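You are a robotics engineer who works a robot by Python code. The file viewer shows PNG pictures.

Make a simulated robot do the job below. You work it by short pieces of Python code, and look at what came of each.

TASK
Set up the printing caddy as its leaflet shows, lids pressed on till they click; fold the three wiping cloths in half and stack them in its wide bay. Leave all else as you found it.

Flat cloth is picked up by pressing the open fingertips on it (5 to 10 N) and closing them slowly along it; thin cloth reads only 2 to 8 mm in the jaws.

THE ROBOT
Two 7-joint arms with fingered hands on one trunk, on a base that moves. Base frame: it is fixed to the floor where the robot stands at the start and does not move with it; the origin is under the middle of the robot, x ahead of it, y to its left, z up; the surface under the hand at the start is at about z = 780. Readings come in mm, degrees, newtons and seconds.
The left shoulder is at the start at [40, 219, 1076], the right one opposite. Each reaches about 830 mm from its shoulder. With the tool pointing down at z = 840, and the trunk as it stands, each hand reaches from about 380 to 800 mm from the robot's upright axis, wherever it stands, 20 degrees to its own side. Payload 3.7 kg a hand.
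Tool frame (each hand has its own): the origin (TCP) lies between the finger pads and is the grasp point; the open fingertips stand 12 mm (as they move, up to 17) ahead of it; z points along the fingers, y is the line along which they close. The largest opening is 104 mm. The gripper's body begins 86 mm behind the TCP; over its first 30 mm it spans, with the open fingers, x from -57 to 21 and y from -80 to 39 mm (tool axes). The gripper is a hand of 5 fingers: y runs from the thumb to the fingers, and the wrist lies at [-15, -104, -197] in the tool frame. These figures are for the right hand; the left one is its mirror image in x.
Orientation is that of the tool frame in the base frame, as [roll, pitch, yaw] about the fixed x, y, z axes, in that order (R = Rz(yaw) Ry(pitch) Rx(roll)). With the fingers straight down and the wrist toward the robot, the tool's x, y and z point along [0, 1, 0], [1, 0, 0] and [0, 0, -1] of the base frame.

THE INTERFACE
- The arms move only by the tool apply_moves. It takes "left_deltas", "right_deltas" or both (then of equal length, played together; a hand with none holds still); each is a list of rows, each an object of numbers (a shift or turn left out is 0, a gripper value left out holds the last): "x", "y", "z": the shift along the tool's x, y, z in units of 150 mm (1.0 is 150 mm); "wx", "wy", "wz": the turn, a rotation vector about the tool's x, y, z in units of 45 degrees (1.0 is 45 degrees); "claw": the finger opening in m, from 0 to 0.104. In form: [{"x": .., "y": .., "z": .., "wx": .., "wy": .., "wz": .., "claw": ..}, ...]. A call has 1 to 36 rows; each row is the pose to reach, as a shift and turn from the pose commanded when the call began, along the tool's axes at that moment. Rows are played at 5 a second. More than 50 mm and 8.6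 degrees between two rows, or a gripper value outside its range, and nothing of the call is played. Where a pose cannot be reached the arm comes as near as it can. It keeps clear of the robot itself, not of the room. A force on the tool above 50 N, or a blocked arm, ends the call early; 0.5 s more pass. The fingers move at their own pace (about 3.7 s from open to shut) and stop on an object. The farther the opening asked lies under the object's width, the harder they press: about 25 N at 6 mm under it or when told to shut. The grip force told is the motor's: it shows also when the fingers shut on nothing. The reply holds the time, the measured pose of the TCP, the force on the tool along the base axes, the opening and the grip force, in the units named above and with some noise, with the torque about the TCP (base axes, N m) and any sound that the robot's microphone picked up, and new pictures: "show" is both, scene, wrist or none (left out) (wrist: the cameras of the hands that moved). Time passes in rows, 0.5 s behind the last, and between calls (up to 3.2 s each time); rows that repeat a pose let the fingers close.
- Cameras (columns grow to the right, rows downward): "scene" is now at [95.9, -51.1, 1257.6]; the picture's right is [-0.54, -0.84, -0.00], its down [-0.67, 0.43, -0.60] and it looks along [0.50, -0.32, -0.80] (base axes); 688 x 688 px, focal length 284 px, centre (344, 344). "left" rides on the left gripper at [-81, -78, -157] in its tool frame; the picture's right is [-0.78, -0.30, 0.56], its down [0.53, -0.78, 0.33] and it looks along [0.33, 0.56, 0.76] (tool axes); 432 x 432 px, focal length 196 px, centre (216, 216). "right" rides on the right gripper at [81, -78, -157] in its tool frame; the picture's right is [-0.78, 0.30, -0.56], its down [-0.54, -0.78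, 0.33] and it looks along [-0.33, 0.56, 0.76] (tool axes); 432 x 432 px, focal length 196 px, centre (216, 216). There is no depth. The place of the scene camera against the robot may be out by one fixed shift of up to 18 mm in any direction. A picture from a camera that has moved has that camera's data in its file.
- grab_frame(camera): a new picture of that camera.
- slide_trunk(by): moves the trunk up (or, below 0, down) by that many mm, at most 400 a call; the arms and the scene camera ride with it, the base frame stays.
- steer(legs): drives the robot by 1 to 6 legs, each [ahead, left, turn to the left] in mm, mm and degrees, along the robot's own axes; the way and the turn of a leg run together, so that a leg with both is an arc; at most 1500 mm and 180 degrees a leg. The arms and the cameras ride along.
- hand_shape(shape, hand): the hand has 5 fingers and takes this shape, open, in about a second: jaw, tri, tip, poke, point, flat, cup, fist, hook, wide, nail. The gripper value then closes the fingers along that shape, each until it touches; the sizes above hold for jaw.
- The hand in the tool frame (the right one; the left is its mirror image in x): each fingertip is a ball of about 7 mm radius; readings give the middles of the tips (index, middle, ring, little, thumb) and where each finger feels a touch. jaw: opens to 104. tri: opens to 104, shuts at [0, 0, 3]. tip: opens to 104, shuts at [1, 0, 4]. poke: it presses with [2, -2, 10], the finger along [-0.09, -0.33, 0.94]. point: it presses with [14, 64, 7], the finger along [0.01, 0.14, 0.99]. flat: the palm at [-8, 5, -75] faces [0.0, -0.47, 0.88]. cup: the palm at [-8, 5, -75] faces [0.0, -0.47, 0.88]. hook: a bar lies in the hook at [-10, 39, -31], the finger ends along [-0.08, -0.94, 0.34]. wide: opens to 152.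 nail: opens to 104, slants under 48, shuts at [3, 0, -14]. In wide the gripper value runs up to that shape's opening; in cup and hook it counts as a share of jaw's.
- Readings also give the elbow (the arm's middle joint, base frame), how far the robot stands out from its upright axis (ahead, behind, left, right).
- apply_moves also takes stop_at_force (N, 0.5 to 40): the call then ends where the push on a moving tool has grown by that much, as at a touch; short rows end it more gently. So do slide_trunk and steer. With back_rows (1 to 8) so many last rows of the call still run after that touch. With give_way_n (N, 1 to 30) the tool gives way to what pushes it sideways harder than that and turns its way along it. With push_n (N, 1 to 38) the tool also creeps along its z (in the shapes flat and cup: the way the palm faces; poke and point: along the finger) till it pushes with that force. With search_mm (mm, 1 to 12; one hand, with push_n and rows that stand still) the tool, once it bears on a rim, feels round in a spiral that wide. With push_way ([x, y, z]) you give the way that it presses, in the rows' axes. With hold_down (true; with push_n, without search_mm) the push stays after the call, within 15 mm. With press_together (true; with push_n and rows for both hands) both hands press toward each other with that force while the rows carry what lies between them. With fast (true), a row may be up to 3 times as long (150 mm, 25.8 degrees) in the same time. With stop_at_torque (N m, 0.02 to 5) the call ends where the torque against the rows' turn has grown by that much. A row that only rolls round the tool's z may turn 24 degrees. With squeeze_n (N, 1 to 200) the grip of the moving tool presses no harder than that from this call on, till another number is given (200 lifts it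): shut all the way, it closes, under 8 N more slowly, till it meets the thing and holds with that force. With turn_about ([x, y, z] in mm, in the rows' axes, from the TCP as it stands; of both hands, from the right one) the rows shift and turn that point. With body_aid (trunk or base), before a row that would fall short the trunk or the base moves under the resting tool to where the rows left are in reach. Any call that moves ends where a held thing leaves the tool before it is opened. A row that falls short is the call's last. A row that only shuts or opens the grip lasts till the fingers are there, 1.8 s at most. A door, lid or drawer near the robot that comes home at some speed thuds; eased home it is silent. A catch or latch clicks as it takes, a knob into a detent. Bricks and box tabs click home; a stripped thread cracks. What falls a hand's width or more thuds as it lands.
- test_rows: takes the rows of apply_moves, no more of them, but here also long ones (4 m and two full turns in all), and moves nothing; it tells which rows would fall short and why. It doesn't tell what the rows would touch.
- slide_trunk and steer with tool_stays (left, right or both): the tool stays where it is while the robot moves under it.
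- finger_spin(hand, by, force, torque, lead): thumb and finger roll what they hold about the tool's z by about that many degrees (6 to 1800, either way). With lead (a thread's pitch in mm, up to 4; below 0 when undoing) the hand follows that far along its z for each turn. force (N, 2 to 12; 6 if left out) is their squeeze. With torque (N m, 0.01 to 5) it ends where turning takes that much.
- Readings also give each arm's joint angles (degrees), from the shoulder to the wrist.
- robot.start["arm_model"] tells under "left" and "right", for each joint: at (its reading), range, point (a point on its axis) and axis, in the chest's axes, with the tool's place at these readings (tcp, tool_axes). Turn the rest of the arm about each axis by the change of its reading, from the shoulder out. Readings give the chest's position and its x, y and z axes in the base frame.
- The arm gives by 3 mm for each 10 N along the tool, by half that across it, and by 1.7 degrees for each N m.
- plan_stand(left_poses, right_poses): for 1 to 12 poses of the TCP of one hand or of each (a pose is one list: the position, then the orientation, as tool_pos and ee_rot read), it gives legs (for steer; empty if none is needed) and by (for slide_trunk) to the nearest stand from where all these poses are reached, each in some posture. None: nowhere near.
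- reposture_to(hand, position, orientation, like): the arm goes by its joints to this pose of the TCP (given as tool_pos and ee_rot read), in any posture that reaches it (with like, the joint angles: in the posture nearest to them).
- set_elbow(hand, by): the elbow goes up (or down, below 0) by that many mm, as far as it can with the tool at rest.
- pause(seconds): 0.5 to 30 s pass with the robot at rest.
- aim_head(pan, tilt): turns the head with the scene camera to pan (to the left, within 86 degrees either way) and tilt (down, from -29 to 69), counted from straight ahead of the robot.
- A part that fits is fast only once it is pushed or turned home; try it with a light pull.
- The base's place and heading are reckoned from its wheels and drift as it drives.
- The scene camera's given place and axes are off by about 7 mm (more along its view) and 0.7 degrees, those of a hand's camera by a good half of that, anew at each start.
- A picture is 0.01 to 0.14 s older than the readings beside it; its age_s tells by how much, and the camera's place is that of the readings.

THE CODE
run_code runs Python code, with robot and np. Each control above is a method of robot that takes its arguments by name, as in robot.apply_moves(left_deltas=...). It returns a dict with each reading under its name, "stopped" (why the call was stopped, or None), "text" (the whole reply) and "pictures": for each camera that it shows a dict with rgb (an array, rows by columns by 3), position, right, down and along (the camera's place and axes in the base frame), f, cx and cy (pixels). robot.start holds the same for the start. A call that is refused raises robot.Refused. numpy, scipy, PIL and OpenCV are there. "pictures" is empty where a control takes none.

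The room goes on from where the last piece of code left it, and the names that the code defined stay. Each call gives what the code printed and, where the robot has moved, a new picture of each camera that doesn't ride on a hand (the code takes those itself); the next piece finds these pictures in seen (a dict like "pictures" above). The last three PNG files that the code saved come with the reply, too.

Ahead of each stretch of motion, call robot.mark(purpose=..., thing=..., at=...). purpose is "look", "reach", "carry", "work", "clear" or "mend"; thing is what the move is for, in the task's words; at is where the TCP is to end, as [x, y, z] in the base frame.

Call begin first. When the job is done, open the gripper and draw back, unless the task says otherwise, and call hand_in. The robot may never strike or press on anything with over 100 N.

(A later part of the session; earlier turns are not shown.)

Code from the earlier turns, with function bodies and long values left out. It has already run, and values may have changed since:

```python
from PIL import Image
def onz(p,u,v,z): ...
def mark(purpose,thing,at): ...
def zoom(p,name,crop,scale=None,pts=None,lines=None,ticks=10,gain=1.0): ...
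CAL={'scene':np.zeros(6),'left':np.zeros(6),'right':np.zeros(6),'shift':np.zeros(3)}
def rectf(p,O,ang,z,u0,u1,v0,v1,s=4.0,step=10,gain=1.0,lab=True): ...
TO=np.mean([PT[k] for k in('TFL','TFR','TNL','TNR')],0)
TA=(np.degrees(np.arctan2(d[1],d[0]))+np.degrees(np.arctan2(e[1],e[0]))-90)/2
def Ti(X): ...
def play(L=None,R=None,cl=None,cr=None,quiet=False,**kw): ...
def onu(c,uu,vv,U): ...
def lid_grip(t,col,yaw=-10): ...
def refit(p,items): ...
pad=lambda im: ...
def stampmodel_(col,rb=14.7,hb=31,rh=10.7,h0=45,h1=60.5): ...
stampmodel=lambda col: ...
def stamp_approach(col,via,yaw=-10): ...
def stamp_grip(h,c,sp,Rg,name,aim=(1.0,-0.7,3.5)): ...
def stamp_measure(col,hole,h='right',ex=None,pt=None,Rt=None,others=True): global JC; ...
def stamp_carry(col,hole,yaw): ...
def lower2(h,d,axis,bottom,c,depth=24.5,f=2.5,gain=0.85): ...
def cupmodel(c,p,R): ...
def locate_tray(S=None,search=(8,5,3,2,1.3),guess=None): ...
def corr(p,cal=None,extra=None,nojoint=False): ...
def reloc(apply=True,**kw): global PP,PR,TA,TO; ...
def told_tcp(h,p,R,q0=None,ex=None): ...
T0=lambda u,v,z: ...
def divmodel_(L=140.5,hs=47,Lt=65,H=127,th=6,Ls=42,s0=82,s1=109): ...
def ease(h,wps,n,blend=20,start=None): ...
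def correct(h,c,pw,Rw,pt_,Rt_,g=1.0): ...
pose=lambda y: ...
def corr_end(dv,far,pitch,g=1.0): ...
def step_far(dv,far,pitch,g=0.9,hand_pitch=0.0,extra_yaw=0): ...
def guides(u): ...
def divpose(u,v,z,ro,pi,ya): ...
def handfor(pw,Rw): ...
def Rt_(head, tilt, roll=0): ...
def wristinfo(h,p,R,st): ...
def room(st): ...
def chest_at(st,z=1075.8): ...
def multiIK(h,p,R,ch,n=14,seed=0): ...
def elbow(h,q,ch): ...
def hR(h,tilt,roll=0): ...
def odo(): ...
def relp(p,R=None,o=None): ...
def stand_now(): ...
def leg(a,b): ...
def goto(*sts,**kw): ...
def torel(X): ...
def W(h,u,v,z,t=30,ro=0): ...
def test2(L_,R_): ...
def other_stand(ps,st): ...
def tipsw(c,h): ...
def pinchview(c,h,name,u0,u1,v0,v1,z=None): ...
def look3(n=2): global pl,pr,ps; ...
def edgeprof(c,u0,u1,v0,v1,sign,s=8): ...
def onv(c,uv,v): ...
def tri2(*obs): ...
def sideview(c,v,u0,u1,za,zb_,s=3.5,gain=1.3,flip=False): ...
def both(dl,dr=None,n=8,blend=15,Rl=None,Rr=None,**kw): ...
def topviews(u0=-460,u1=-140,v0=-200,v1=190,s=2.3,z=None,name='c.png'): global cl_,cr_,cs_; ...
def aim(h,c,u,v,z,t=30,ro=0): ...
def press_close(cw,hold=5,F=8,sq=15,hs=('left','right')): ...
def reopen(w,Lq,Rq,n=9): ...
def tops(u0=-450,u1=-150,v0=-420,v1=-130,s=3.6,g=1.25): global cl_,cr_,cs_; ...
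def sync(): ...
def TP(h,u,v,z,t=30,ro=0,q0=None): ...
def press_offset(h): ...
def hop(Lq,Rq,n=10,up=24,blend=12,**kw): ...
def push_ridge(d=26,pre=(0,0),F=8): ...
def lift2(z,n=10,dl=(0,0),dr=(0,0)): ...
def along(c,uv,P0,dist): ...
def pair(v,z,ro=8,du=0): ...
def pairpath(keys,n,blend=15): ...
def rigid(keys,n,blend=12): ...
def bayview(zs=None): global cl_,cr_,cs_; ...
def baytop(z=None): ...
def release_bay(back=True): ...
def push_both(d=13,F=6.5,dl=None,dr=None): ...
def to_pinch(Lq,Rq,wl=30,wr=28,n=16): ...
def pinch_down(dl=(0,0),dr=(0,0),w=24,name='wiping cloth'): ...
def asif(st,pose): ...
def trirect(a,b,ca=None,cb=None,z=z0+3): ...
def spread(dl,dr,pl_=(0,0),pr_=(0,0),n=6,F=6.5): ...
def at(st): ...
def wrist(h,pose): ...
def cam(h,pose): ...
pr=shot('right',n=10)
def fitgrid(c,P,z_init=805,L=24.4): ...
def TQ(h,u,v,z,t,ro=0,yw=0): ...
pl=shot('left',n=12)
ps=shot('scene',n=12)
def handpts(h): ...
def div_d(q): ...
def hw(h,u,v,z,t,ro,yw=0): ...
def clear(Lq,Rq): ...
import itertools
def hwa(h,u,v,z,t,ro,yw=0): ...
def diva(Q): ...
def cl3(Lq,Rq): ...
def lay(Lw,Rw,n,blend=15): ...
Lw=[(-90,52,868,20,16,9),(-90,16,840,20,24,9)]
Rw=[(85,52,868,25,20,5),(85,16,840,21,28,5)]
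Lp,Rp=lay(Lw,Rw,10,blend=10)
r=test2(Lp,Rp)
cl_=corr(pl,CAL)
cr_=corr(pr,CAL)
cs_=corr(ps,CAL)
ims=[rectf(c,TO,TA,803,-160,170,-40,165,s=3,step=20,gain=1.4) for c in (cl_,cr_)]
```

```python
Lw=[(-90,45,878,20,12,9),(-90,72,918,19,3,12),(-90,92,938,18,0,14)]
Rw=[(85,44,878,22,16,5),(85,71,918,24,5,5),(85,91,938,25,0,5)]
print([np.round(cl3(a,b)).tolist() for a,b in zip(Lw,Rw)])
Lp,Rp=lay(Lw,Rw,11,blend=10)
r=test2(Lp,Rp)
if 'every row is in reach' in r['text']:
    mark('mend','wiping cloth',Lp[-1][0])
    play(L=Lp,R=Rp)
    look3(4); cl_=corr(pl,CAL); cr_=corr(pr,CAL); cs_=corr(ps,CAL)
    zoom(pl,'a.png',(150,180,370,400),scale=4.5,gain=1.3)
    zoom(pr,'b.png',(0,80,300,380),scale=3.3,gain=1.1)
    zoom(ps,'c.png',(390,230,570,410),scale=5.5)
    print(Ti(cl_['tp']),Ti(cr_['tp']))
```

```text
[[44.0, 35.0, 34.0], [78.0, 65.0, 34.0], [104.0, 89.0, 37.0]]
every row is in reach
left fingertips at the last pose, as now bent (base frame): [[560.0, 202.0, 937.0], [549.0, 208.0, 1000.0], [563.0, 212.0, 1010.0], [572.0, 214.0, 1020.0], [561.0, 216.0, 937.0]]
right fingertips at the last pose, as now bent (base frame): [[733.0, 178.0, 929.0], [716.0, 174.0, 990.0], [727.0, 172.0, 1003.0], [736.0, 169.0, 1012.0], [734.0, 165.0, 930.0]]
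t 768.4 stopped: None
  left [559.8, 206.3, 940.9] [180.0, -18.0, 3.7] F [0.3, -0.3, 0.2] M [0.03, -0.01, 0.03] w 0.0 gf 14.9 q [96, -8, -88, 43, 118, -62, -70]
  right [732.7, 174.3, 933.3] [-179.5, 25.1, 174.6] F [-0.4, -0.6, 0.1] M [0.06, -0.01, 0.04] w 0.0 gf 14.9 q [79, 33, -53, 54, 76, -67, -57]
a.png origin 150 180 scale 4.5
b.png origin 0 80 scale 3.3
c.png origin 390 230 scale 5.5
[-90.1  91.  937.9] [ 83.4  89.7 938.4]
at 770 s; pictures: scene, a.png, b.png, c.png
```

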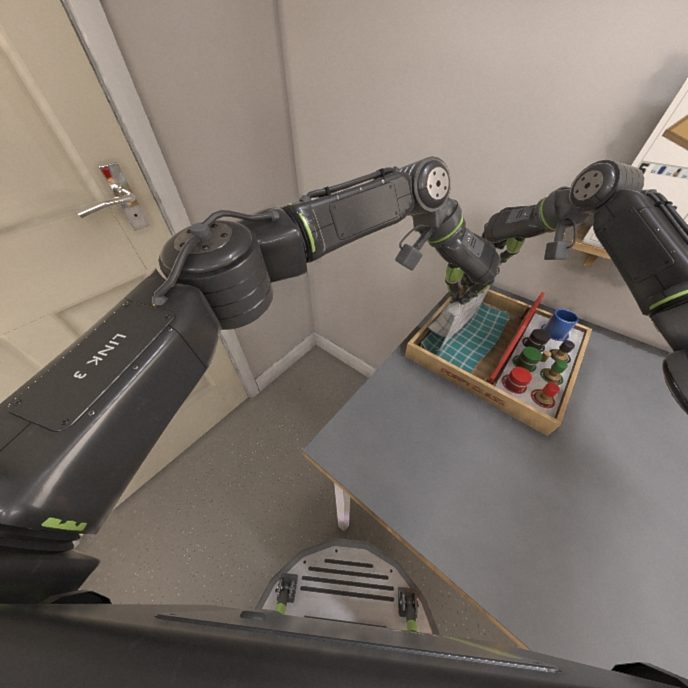

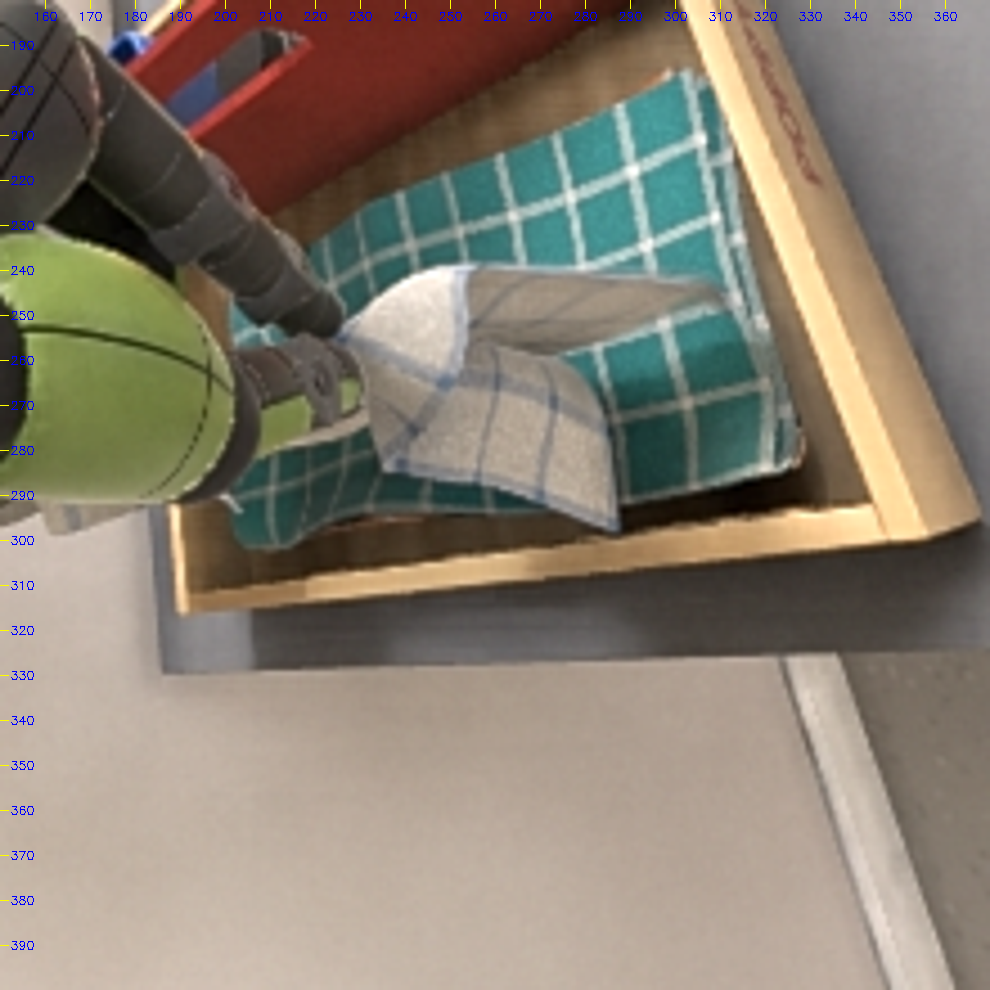

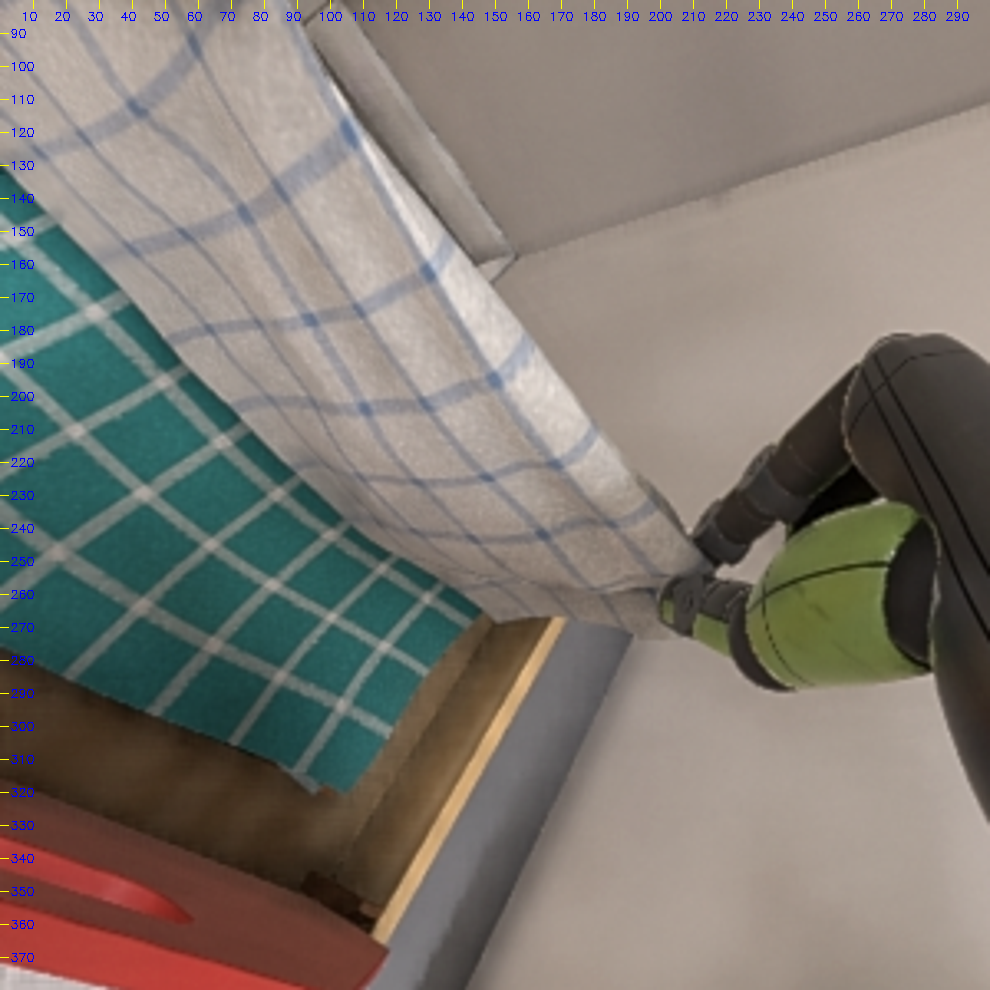

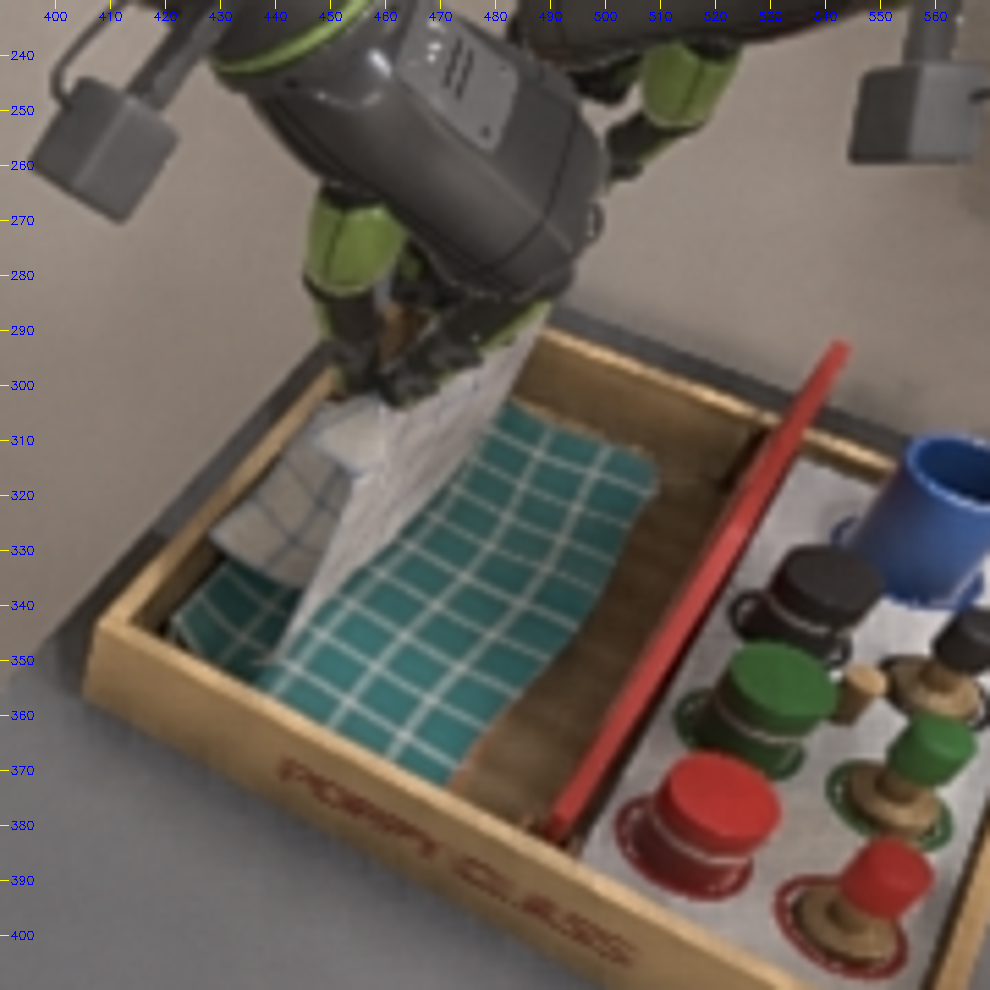

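```python
Lw=[(-88,98,928,17,0,14),(-72,128,930,17,0,15),(-74,148,934,18,0,15),(-89,154,933,18,0,15),(-90,143,920,17,-2,15),(-90,118,906,15,-3,15),(-90,90,884,14,-3,15)]
Rw=[(87,97,928,29,0,4),(103,127,930,35,0,3),(101,147,934,38,0,3),(86,153,933,38,0,3),(85,143,920,38,-1,2),(85,119,906,37,0,2),(85,92,884,35,1,2)]
print([np.round(cl3(a,b)).tolist() for a,b in zip(Lw,Rw)])
for a,b in (((-90,62,862,14,-2,14),(85,66,864,32,7,2)),((-90,42,846,15,0,12),(85,48,852,27,12,2))): print(np.round(cl3(a,b)))
Lp,Rp=lay(Lw,Rw,22,blend=6)
r=test2(Lp,Rp)
if 'every row is in reach' in r['text']:
    mark('carry','wiping cloth',Lp[-1][0])
    play(L=Lp,R=Rp)
    look3(4); cl_=corr(pl,CAL); cr_=corr(pr,CAL); cs_=corr(ps,CAL)
    zoom(pl,'a.png',(150,180,370,400),scale=4.5,gain=1.3)
    zoom(pr,'b.png',(0,80,300,380),scale=3.3,gain=1.1)
    zoom(ps,'c.png',(390,230,570,410),scale=5.5)
    print(Ti(cl_['tp']),Ti(cr_['tp']))
```

```text
[[104.0, 88.0, 33.0], [123.0, 89.0, 29.0], [144.0, 98.0, 27.0], [156.0, 101.0, 27.0], [139.0, 85.0, 23.0], [109.0, 62.0, 20.0], [74.0, 35.0, 17.0]]
[41. 24.  8.]
[20. 27.  6.]
every row is in reach
left fingertips at the last pose, as now bent (base frame): [[559.0, 201.0, 882.0], [553.0, 204.0, 946.0], [567.0, 207.0, 956.0], [577.0, 209.0, 965.0], [560.0, 214.0, 883.0]]
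right fingertips at the last pose, as now bent (base frame): [[735.0, 179.0, 875.0], [707.0, 178.0, 933.0], [716.0, 175.0, 948.0], [723.0, 173.0, 958.0], [734.0, 165.0, 876.0]]
t 775.0 stopped: None
  left [559.5, 204.6, 886.7] [-177.0, -15.0, 4.0] F [0.3, -0.2, 0.0] M [0.0, -0.04, 0.02] w 0.0 gf 14.6 q [92, -12, -91, 38, 117, -62, -70]
  right [733.8, 174.9, 879.2] [-178.4, 35.2, 172.7] F [-0.6, -0.4, 0.2] M [0.04, -0.01, 0.05] w 0.0 gf 14.9 q [71, 38, -58, 67, 66, -54, -48]
a.png origin 150 180 scale 4.5
b.png origin 0 80 scale 3.3
c.png origin 390 230 scale 5.5
[-90.6  89.7 883.9] [ 84.3  91.1 883.8]
at 775 s; pictures: scene, a.png, b.png, c.png
```

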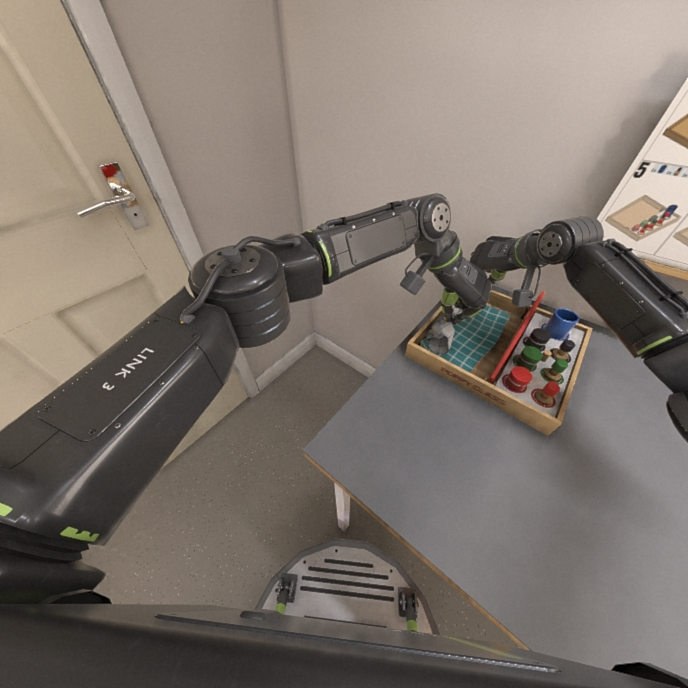

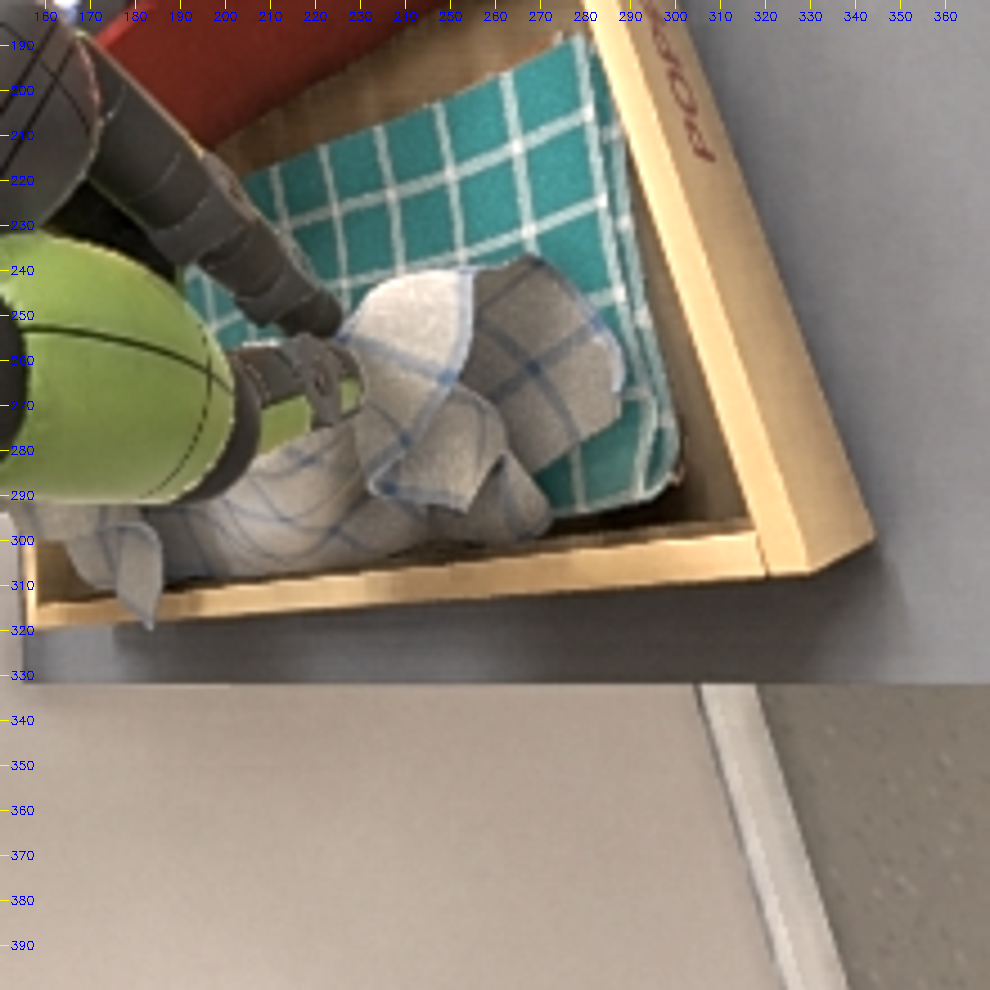

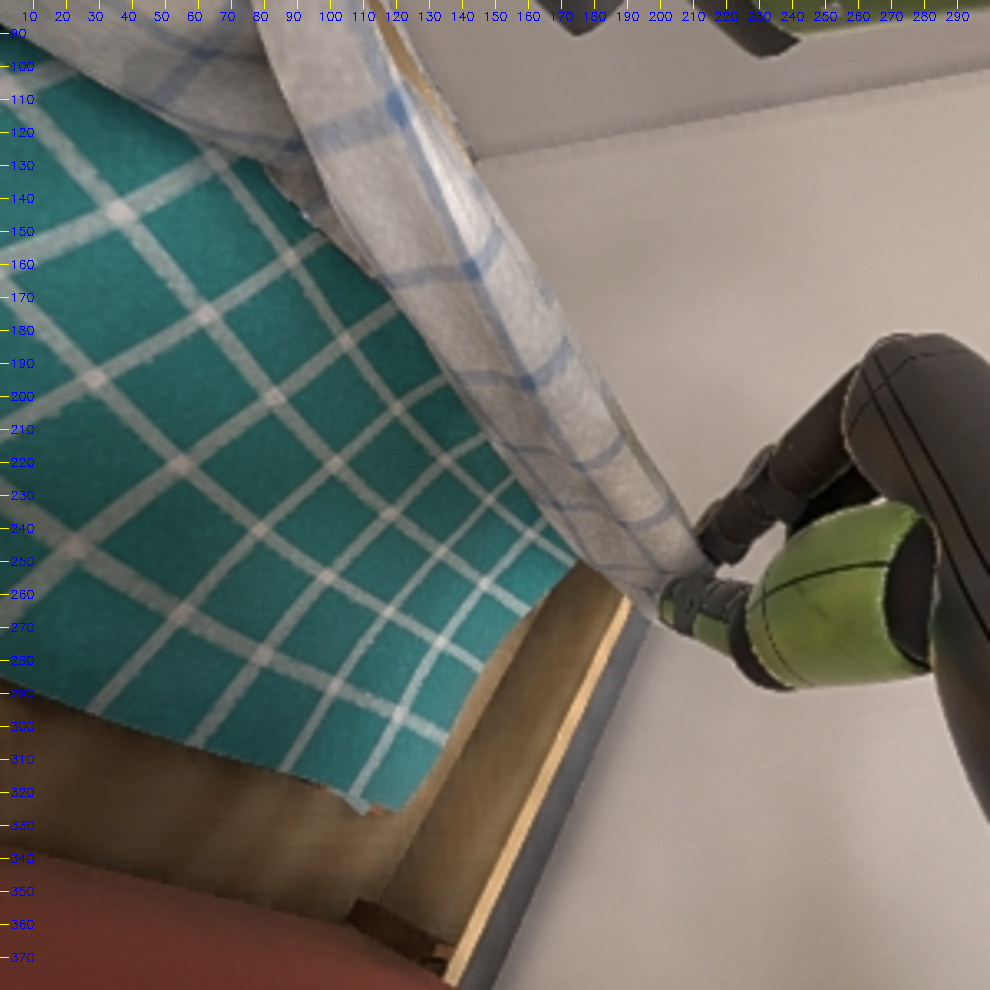

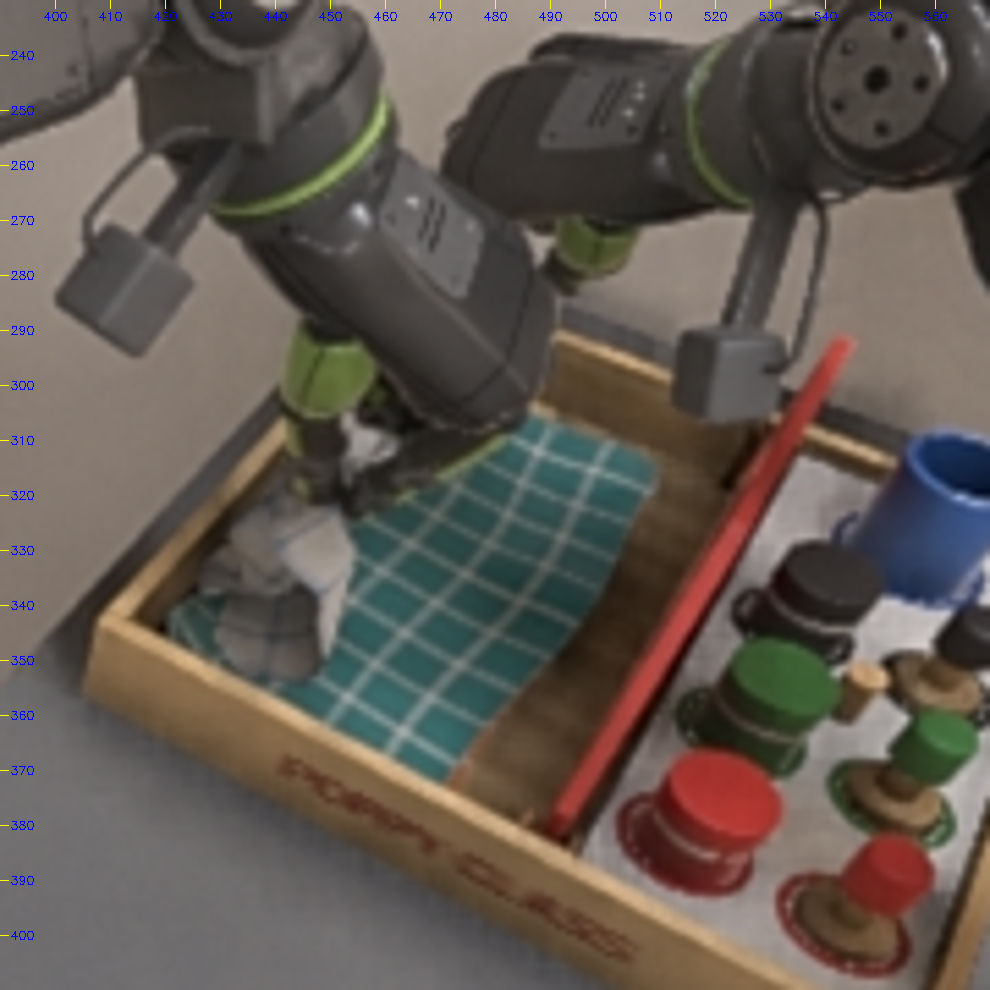

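```python
Lw=[(-95,92,915,13,-1,16),(-101,90,936,11,0,18)]
Rw=[(80,92,915,38,0,2),(74,89,936,41,-1,0)]
print([np.round(cl3(a,b)).tolist() for a,b in zip(Lw,Rw)])
Lp,Rp=lay(Lw,Rw,6,blend=6)
r=test2(Lp,Rp)
def view():
    global cl_,cr_,cs_
    look3(4); cl_=corr(pl,CAL); cr_=corr(pr,CAL); cs_=corr(ps,CAL)
    zoom(pl,'a.png',(150,180,370,400),scale=4.5,gain=1.3)
    zoom(pr,'b.png',(0,80,300,380),scale=3.3,gain=1.1)
    zoom(ps,'c.png',(390,230,570,410),scale=5.5)
    print(Ti(cl_['tp']),Ti(cr_['tp']))
if 'every row is in reach' in r['text']:
    mark('mend','wiping cloth',Lp[-1][0])
    play(L=Lp,R=Rp); view()
```

```text
[[93.0, 56.0, 22.0], [106.0, 79.0, 16.0]]
every row is in reach
left fingertips at the last pose, as now bent (base frame): [[548.0, 203.0, 934.0], [545.0, 209.0, 998.0], [559.0, 213.0, 1007.0], [570.0, 216.0, 1015.0], [548.0, 216.0, 935.0]]
right fingertips at the last pose, as now bent (base frame): [[724.0, 178.0, 927.0], [690.0, 178.0, 982.0], [697.0, 174.0, 998.0], [703.0, 171.0, 1009.0], [723.0, 165.0, 928.0]]
t 777.1 stopped: None
  left [548.3, 206.6, 938.5] [-179.9, -10.8, 7.5] F [0.2, -0.3, -0.3] M [0.0, -0.05, 0.03] w 0.0 gf 14.8 q [96, -10, -90, 39, 122, -67, -65]
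  right [722.6, 174.7, 931.8] [179.1, 41.1, 169.0] F [-0.6, -0.4, 0.0] M [0.03, -0.03, 0.06] w 0.0 gf 15.3 q [72, 42, -57, 78, 57, -55, -38]
a.png origin 150 180 scale 4.5
b.png origin 0 80 scale 3.3
c.png origin 390 230 scale 5.5
[-101.6   89.5  935.7] [ 72.9  87.9 936.3]
at 779 s; pictures: scene, a.png, b.png, c.png
```

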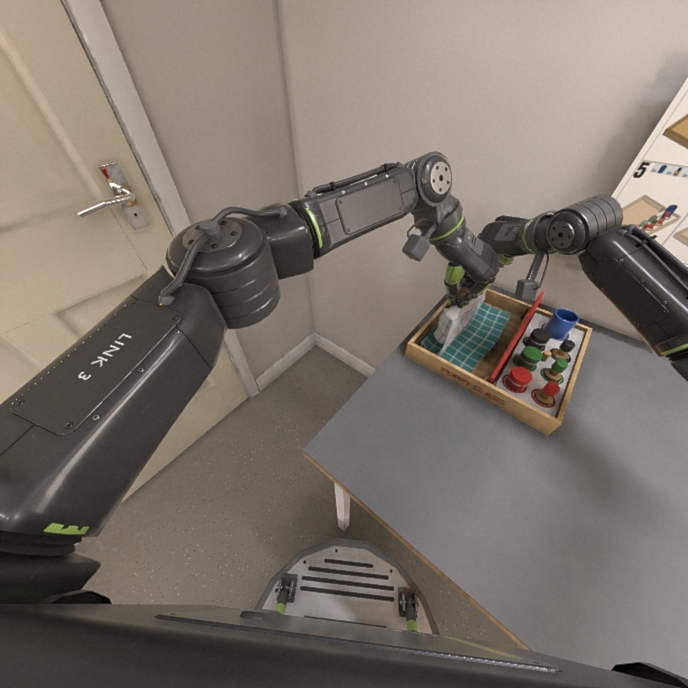

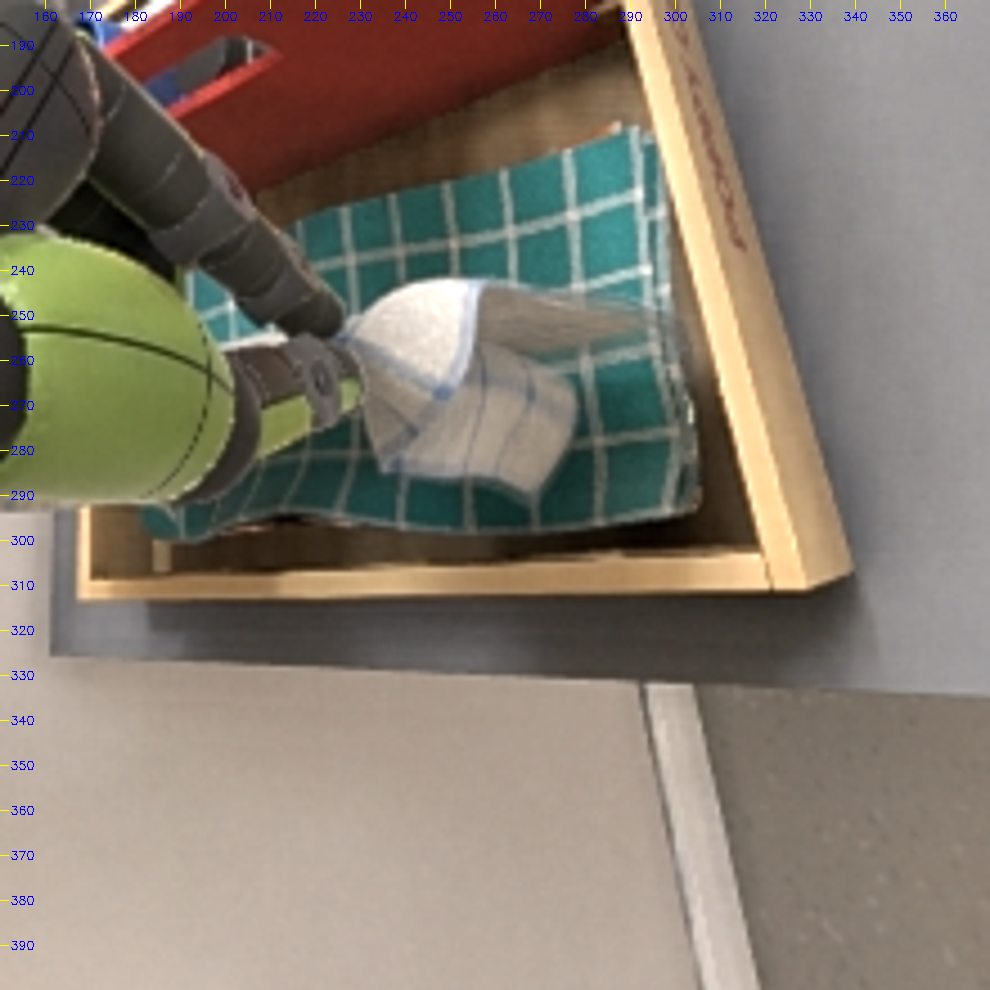

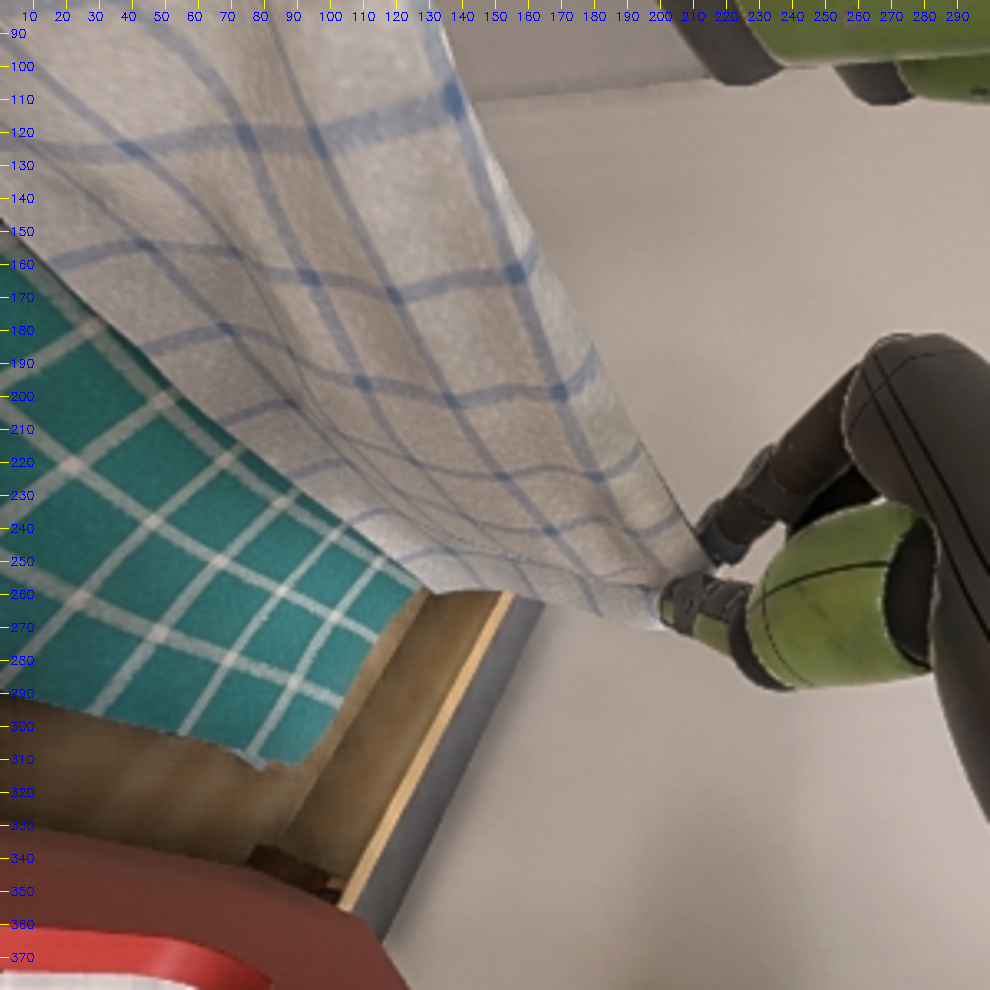

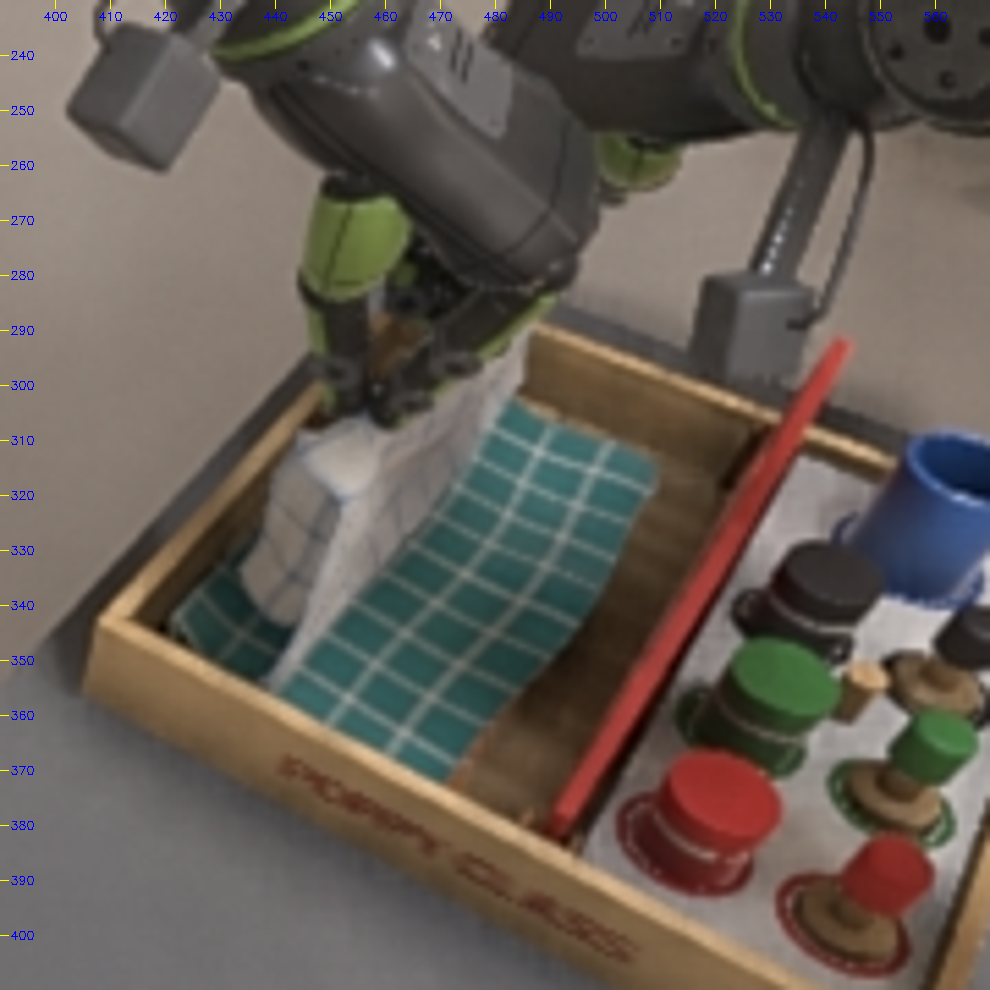

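```python
view()
zoom(pl,'a.png',(200,220,340,360),scale=7,gain=1.3)
zoom(ps,'c.png',(400,280,500,380),scale=9.5)
```

```text
a.png origin 150 180 scale 4.5
b.png origin 0 80 scale 3.3
c.png origin 390 230 scale 5.5
[-101.6   89.5  935.7] [ 72.9  87.9 936.3]
a.png origin 200 220 scale 7
c.png origin 400 280 scale 9.5
at 779 s; pictures: b.png, a.png, c.png
```

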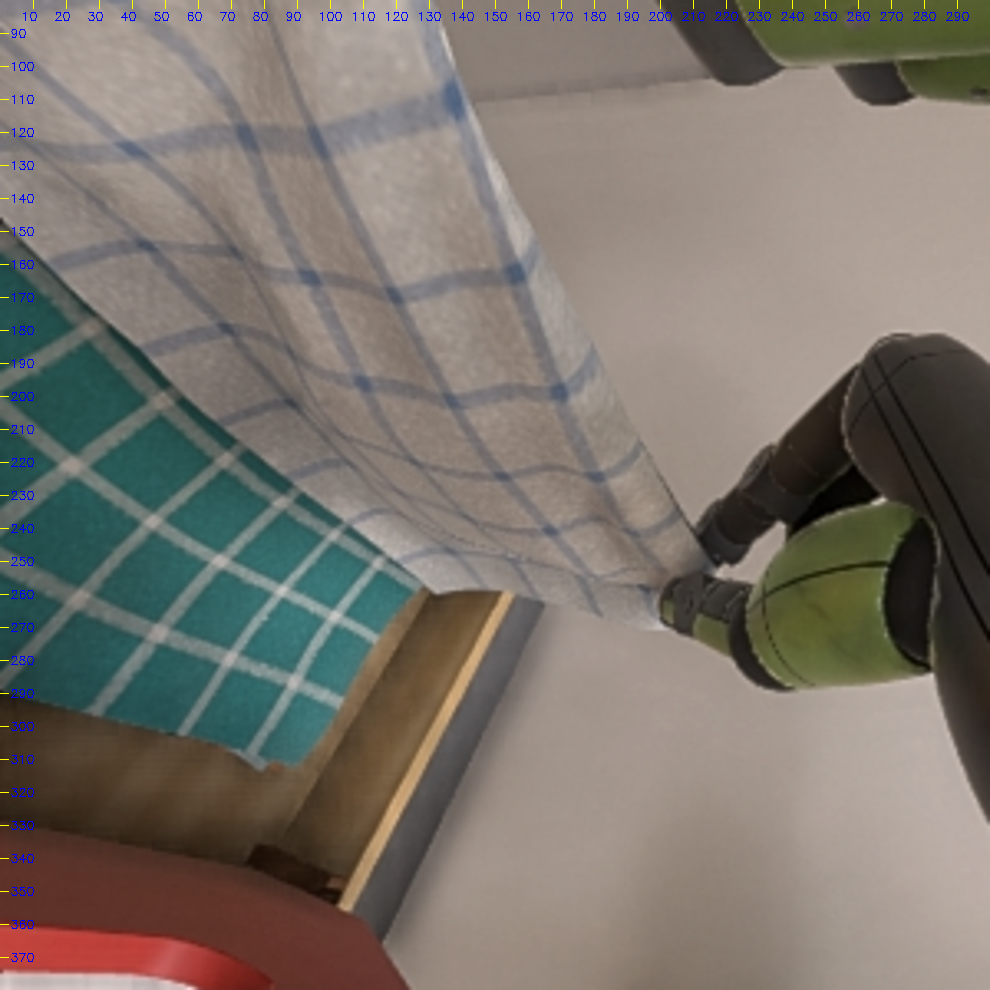

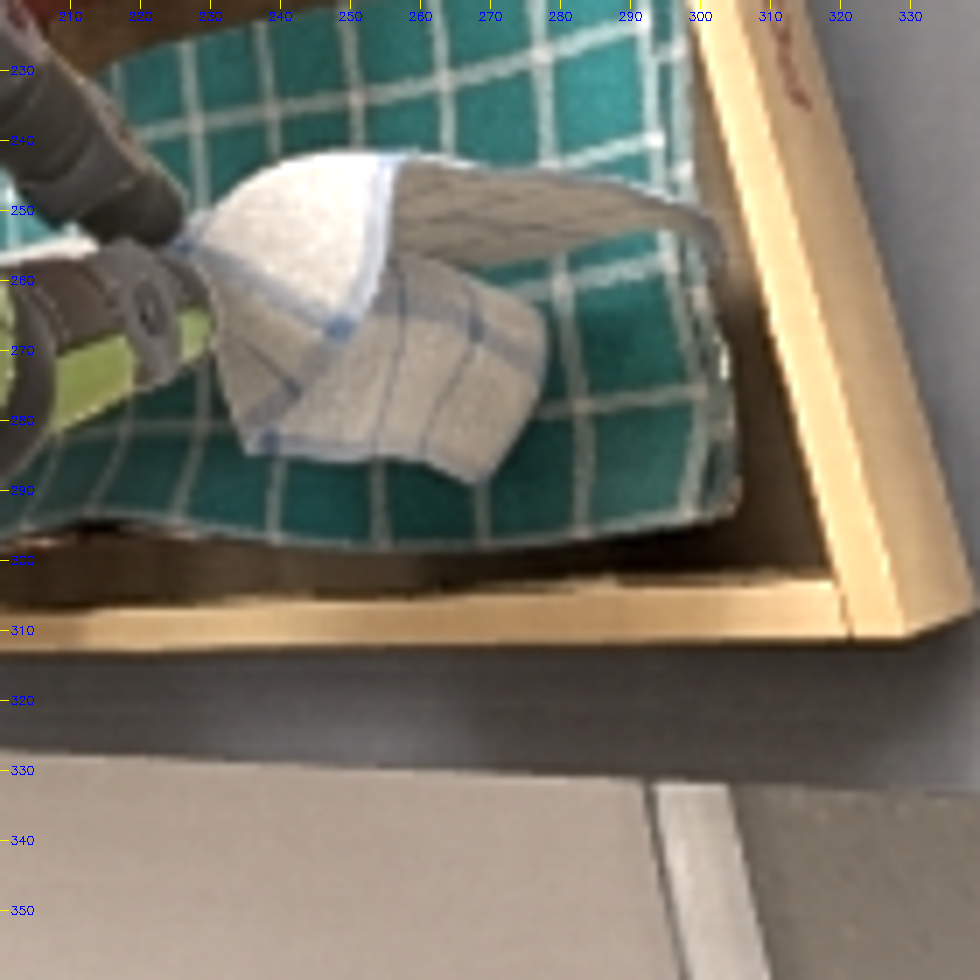

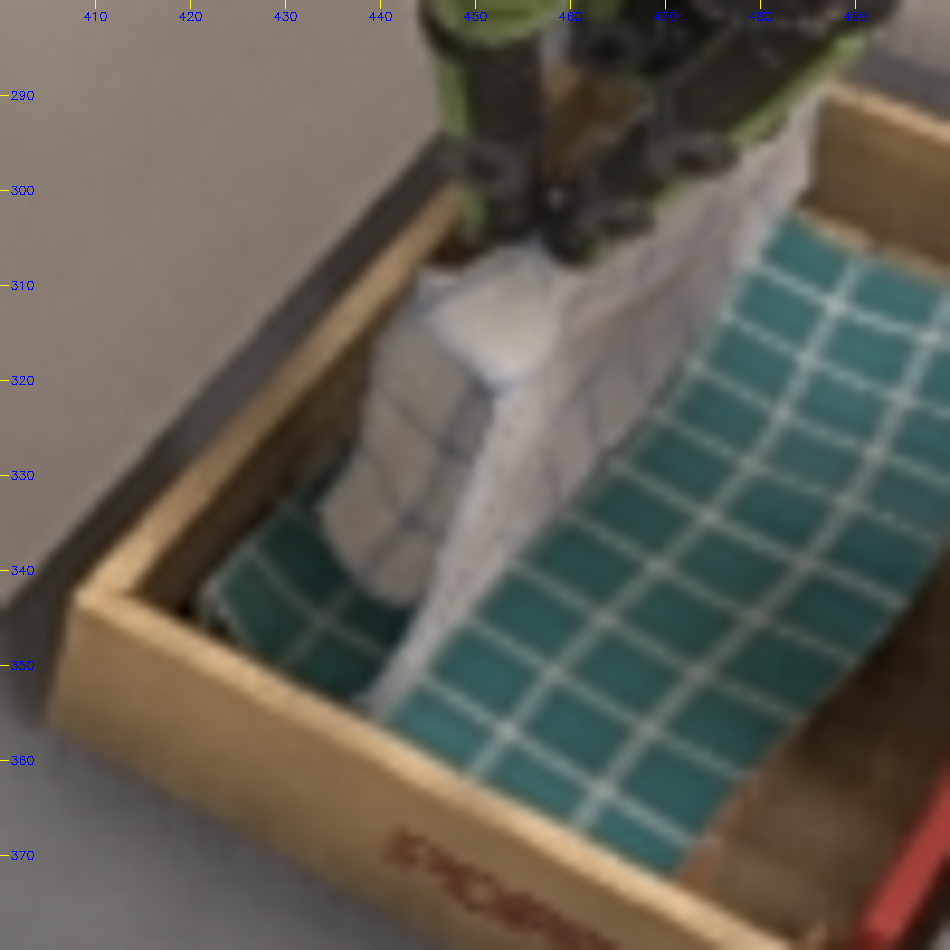

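```python
print('lapel tip',tri2((cl_,(268,289)),(cs_,(434,334))))
print('lapel bow',tri2((cl_,(277.5,267)),(cs_,(441,343))))
print('line1 x row1',tri2((cl_,(268,267)),(cs_,(443,335))))
print('flat corner',tri2((cl_,(303,259)),(cs_,(438,354))))
print('lapel top',tri2((cl_,(235,285)),(cs_,(444,308))))
```

```text
lapel tip (array([-75.8, 121.6, 808.9]), [np.float64(1.2), np.float64(0.7)])
lapel bow (array([-100. ,   95.1,  816.8]), [np.float64(1.6), np.float64(1.0)])
line1 x row1 (array([-99.3,  96.5, 840.5]), [np.float64(1.2), np.float64(0.7)])
flat corner (array([-134. ,   88.3,  815.9]), [np.float64(4.2), np.float64(2.4)])
lapel top (array([-86.8, 115.8, 896.5]), [np.float64(1.7), np.float64(0.9)])
at 779 s; pictures: none, as the robot has not moved
```

```python
Lw=[(-101,88,950,11,0,18),(-101,90,948,11,0,18),(-101,95,931,11,0,18)]
Rw=[(74,87,950,41,-1,0),(74,89,948,41,-1,0),(74,94,931,41,-1,0)]
Lp,Rp=lay(Lw,Rw,8,blend=2)
mark('mend','wiping cloth',Lp[-1][0])
play(L=Lp,R=Rp); view()
zoom(pl,'a.png',(200,220,340,360),scale=7,gain=1.3)
zoom(ps,'c.png',(400,280,500,380),scale=9.5)
```

```text
t 780.6 stopped: None
  left [549.7, 211.6, 933.6] [-179.8, -10.9, 7.5] F [-0.2, -0.2, 0.0] M [0.01, -0.07, 0.05] w 0.0 gf 14.9 q [96, -10, -89, 38, 121, -67, -66]
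  right [723.3, 179.0, 926.7] [179.1, 41.1, 169.0] F [-0.4, -0.3, 0.2] M [0.04, -0.01, 0.05] w 0.0 gf 15.3 q [72, 41, -57, 77, 57, -55, -38]
a.png origin 150 180 scale 4.5
b.png origin 0 80 scale 3.3
c.png origin 390 230 scale 5.5
[-101.2   94.9  930.8] [ 72.9  92.5 931.6]
a.png origin 200 220 scale 7
c.png origin 400 280 scale 9.5
at 781 s; pictures: scene, b.png, a.png, c.png
```

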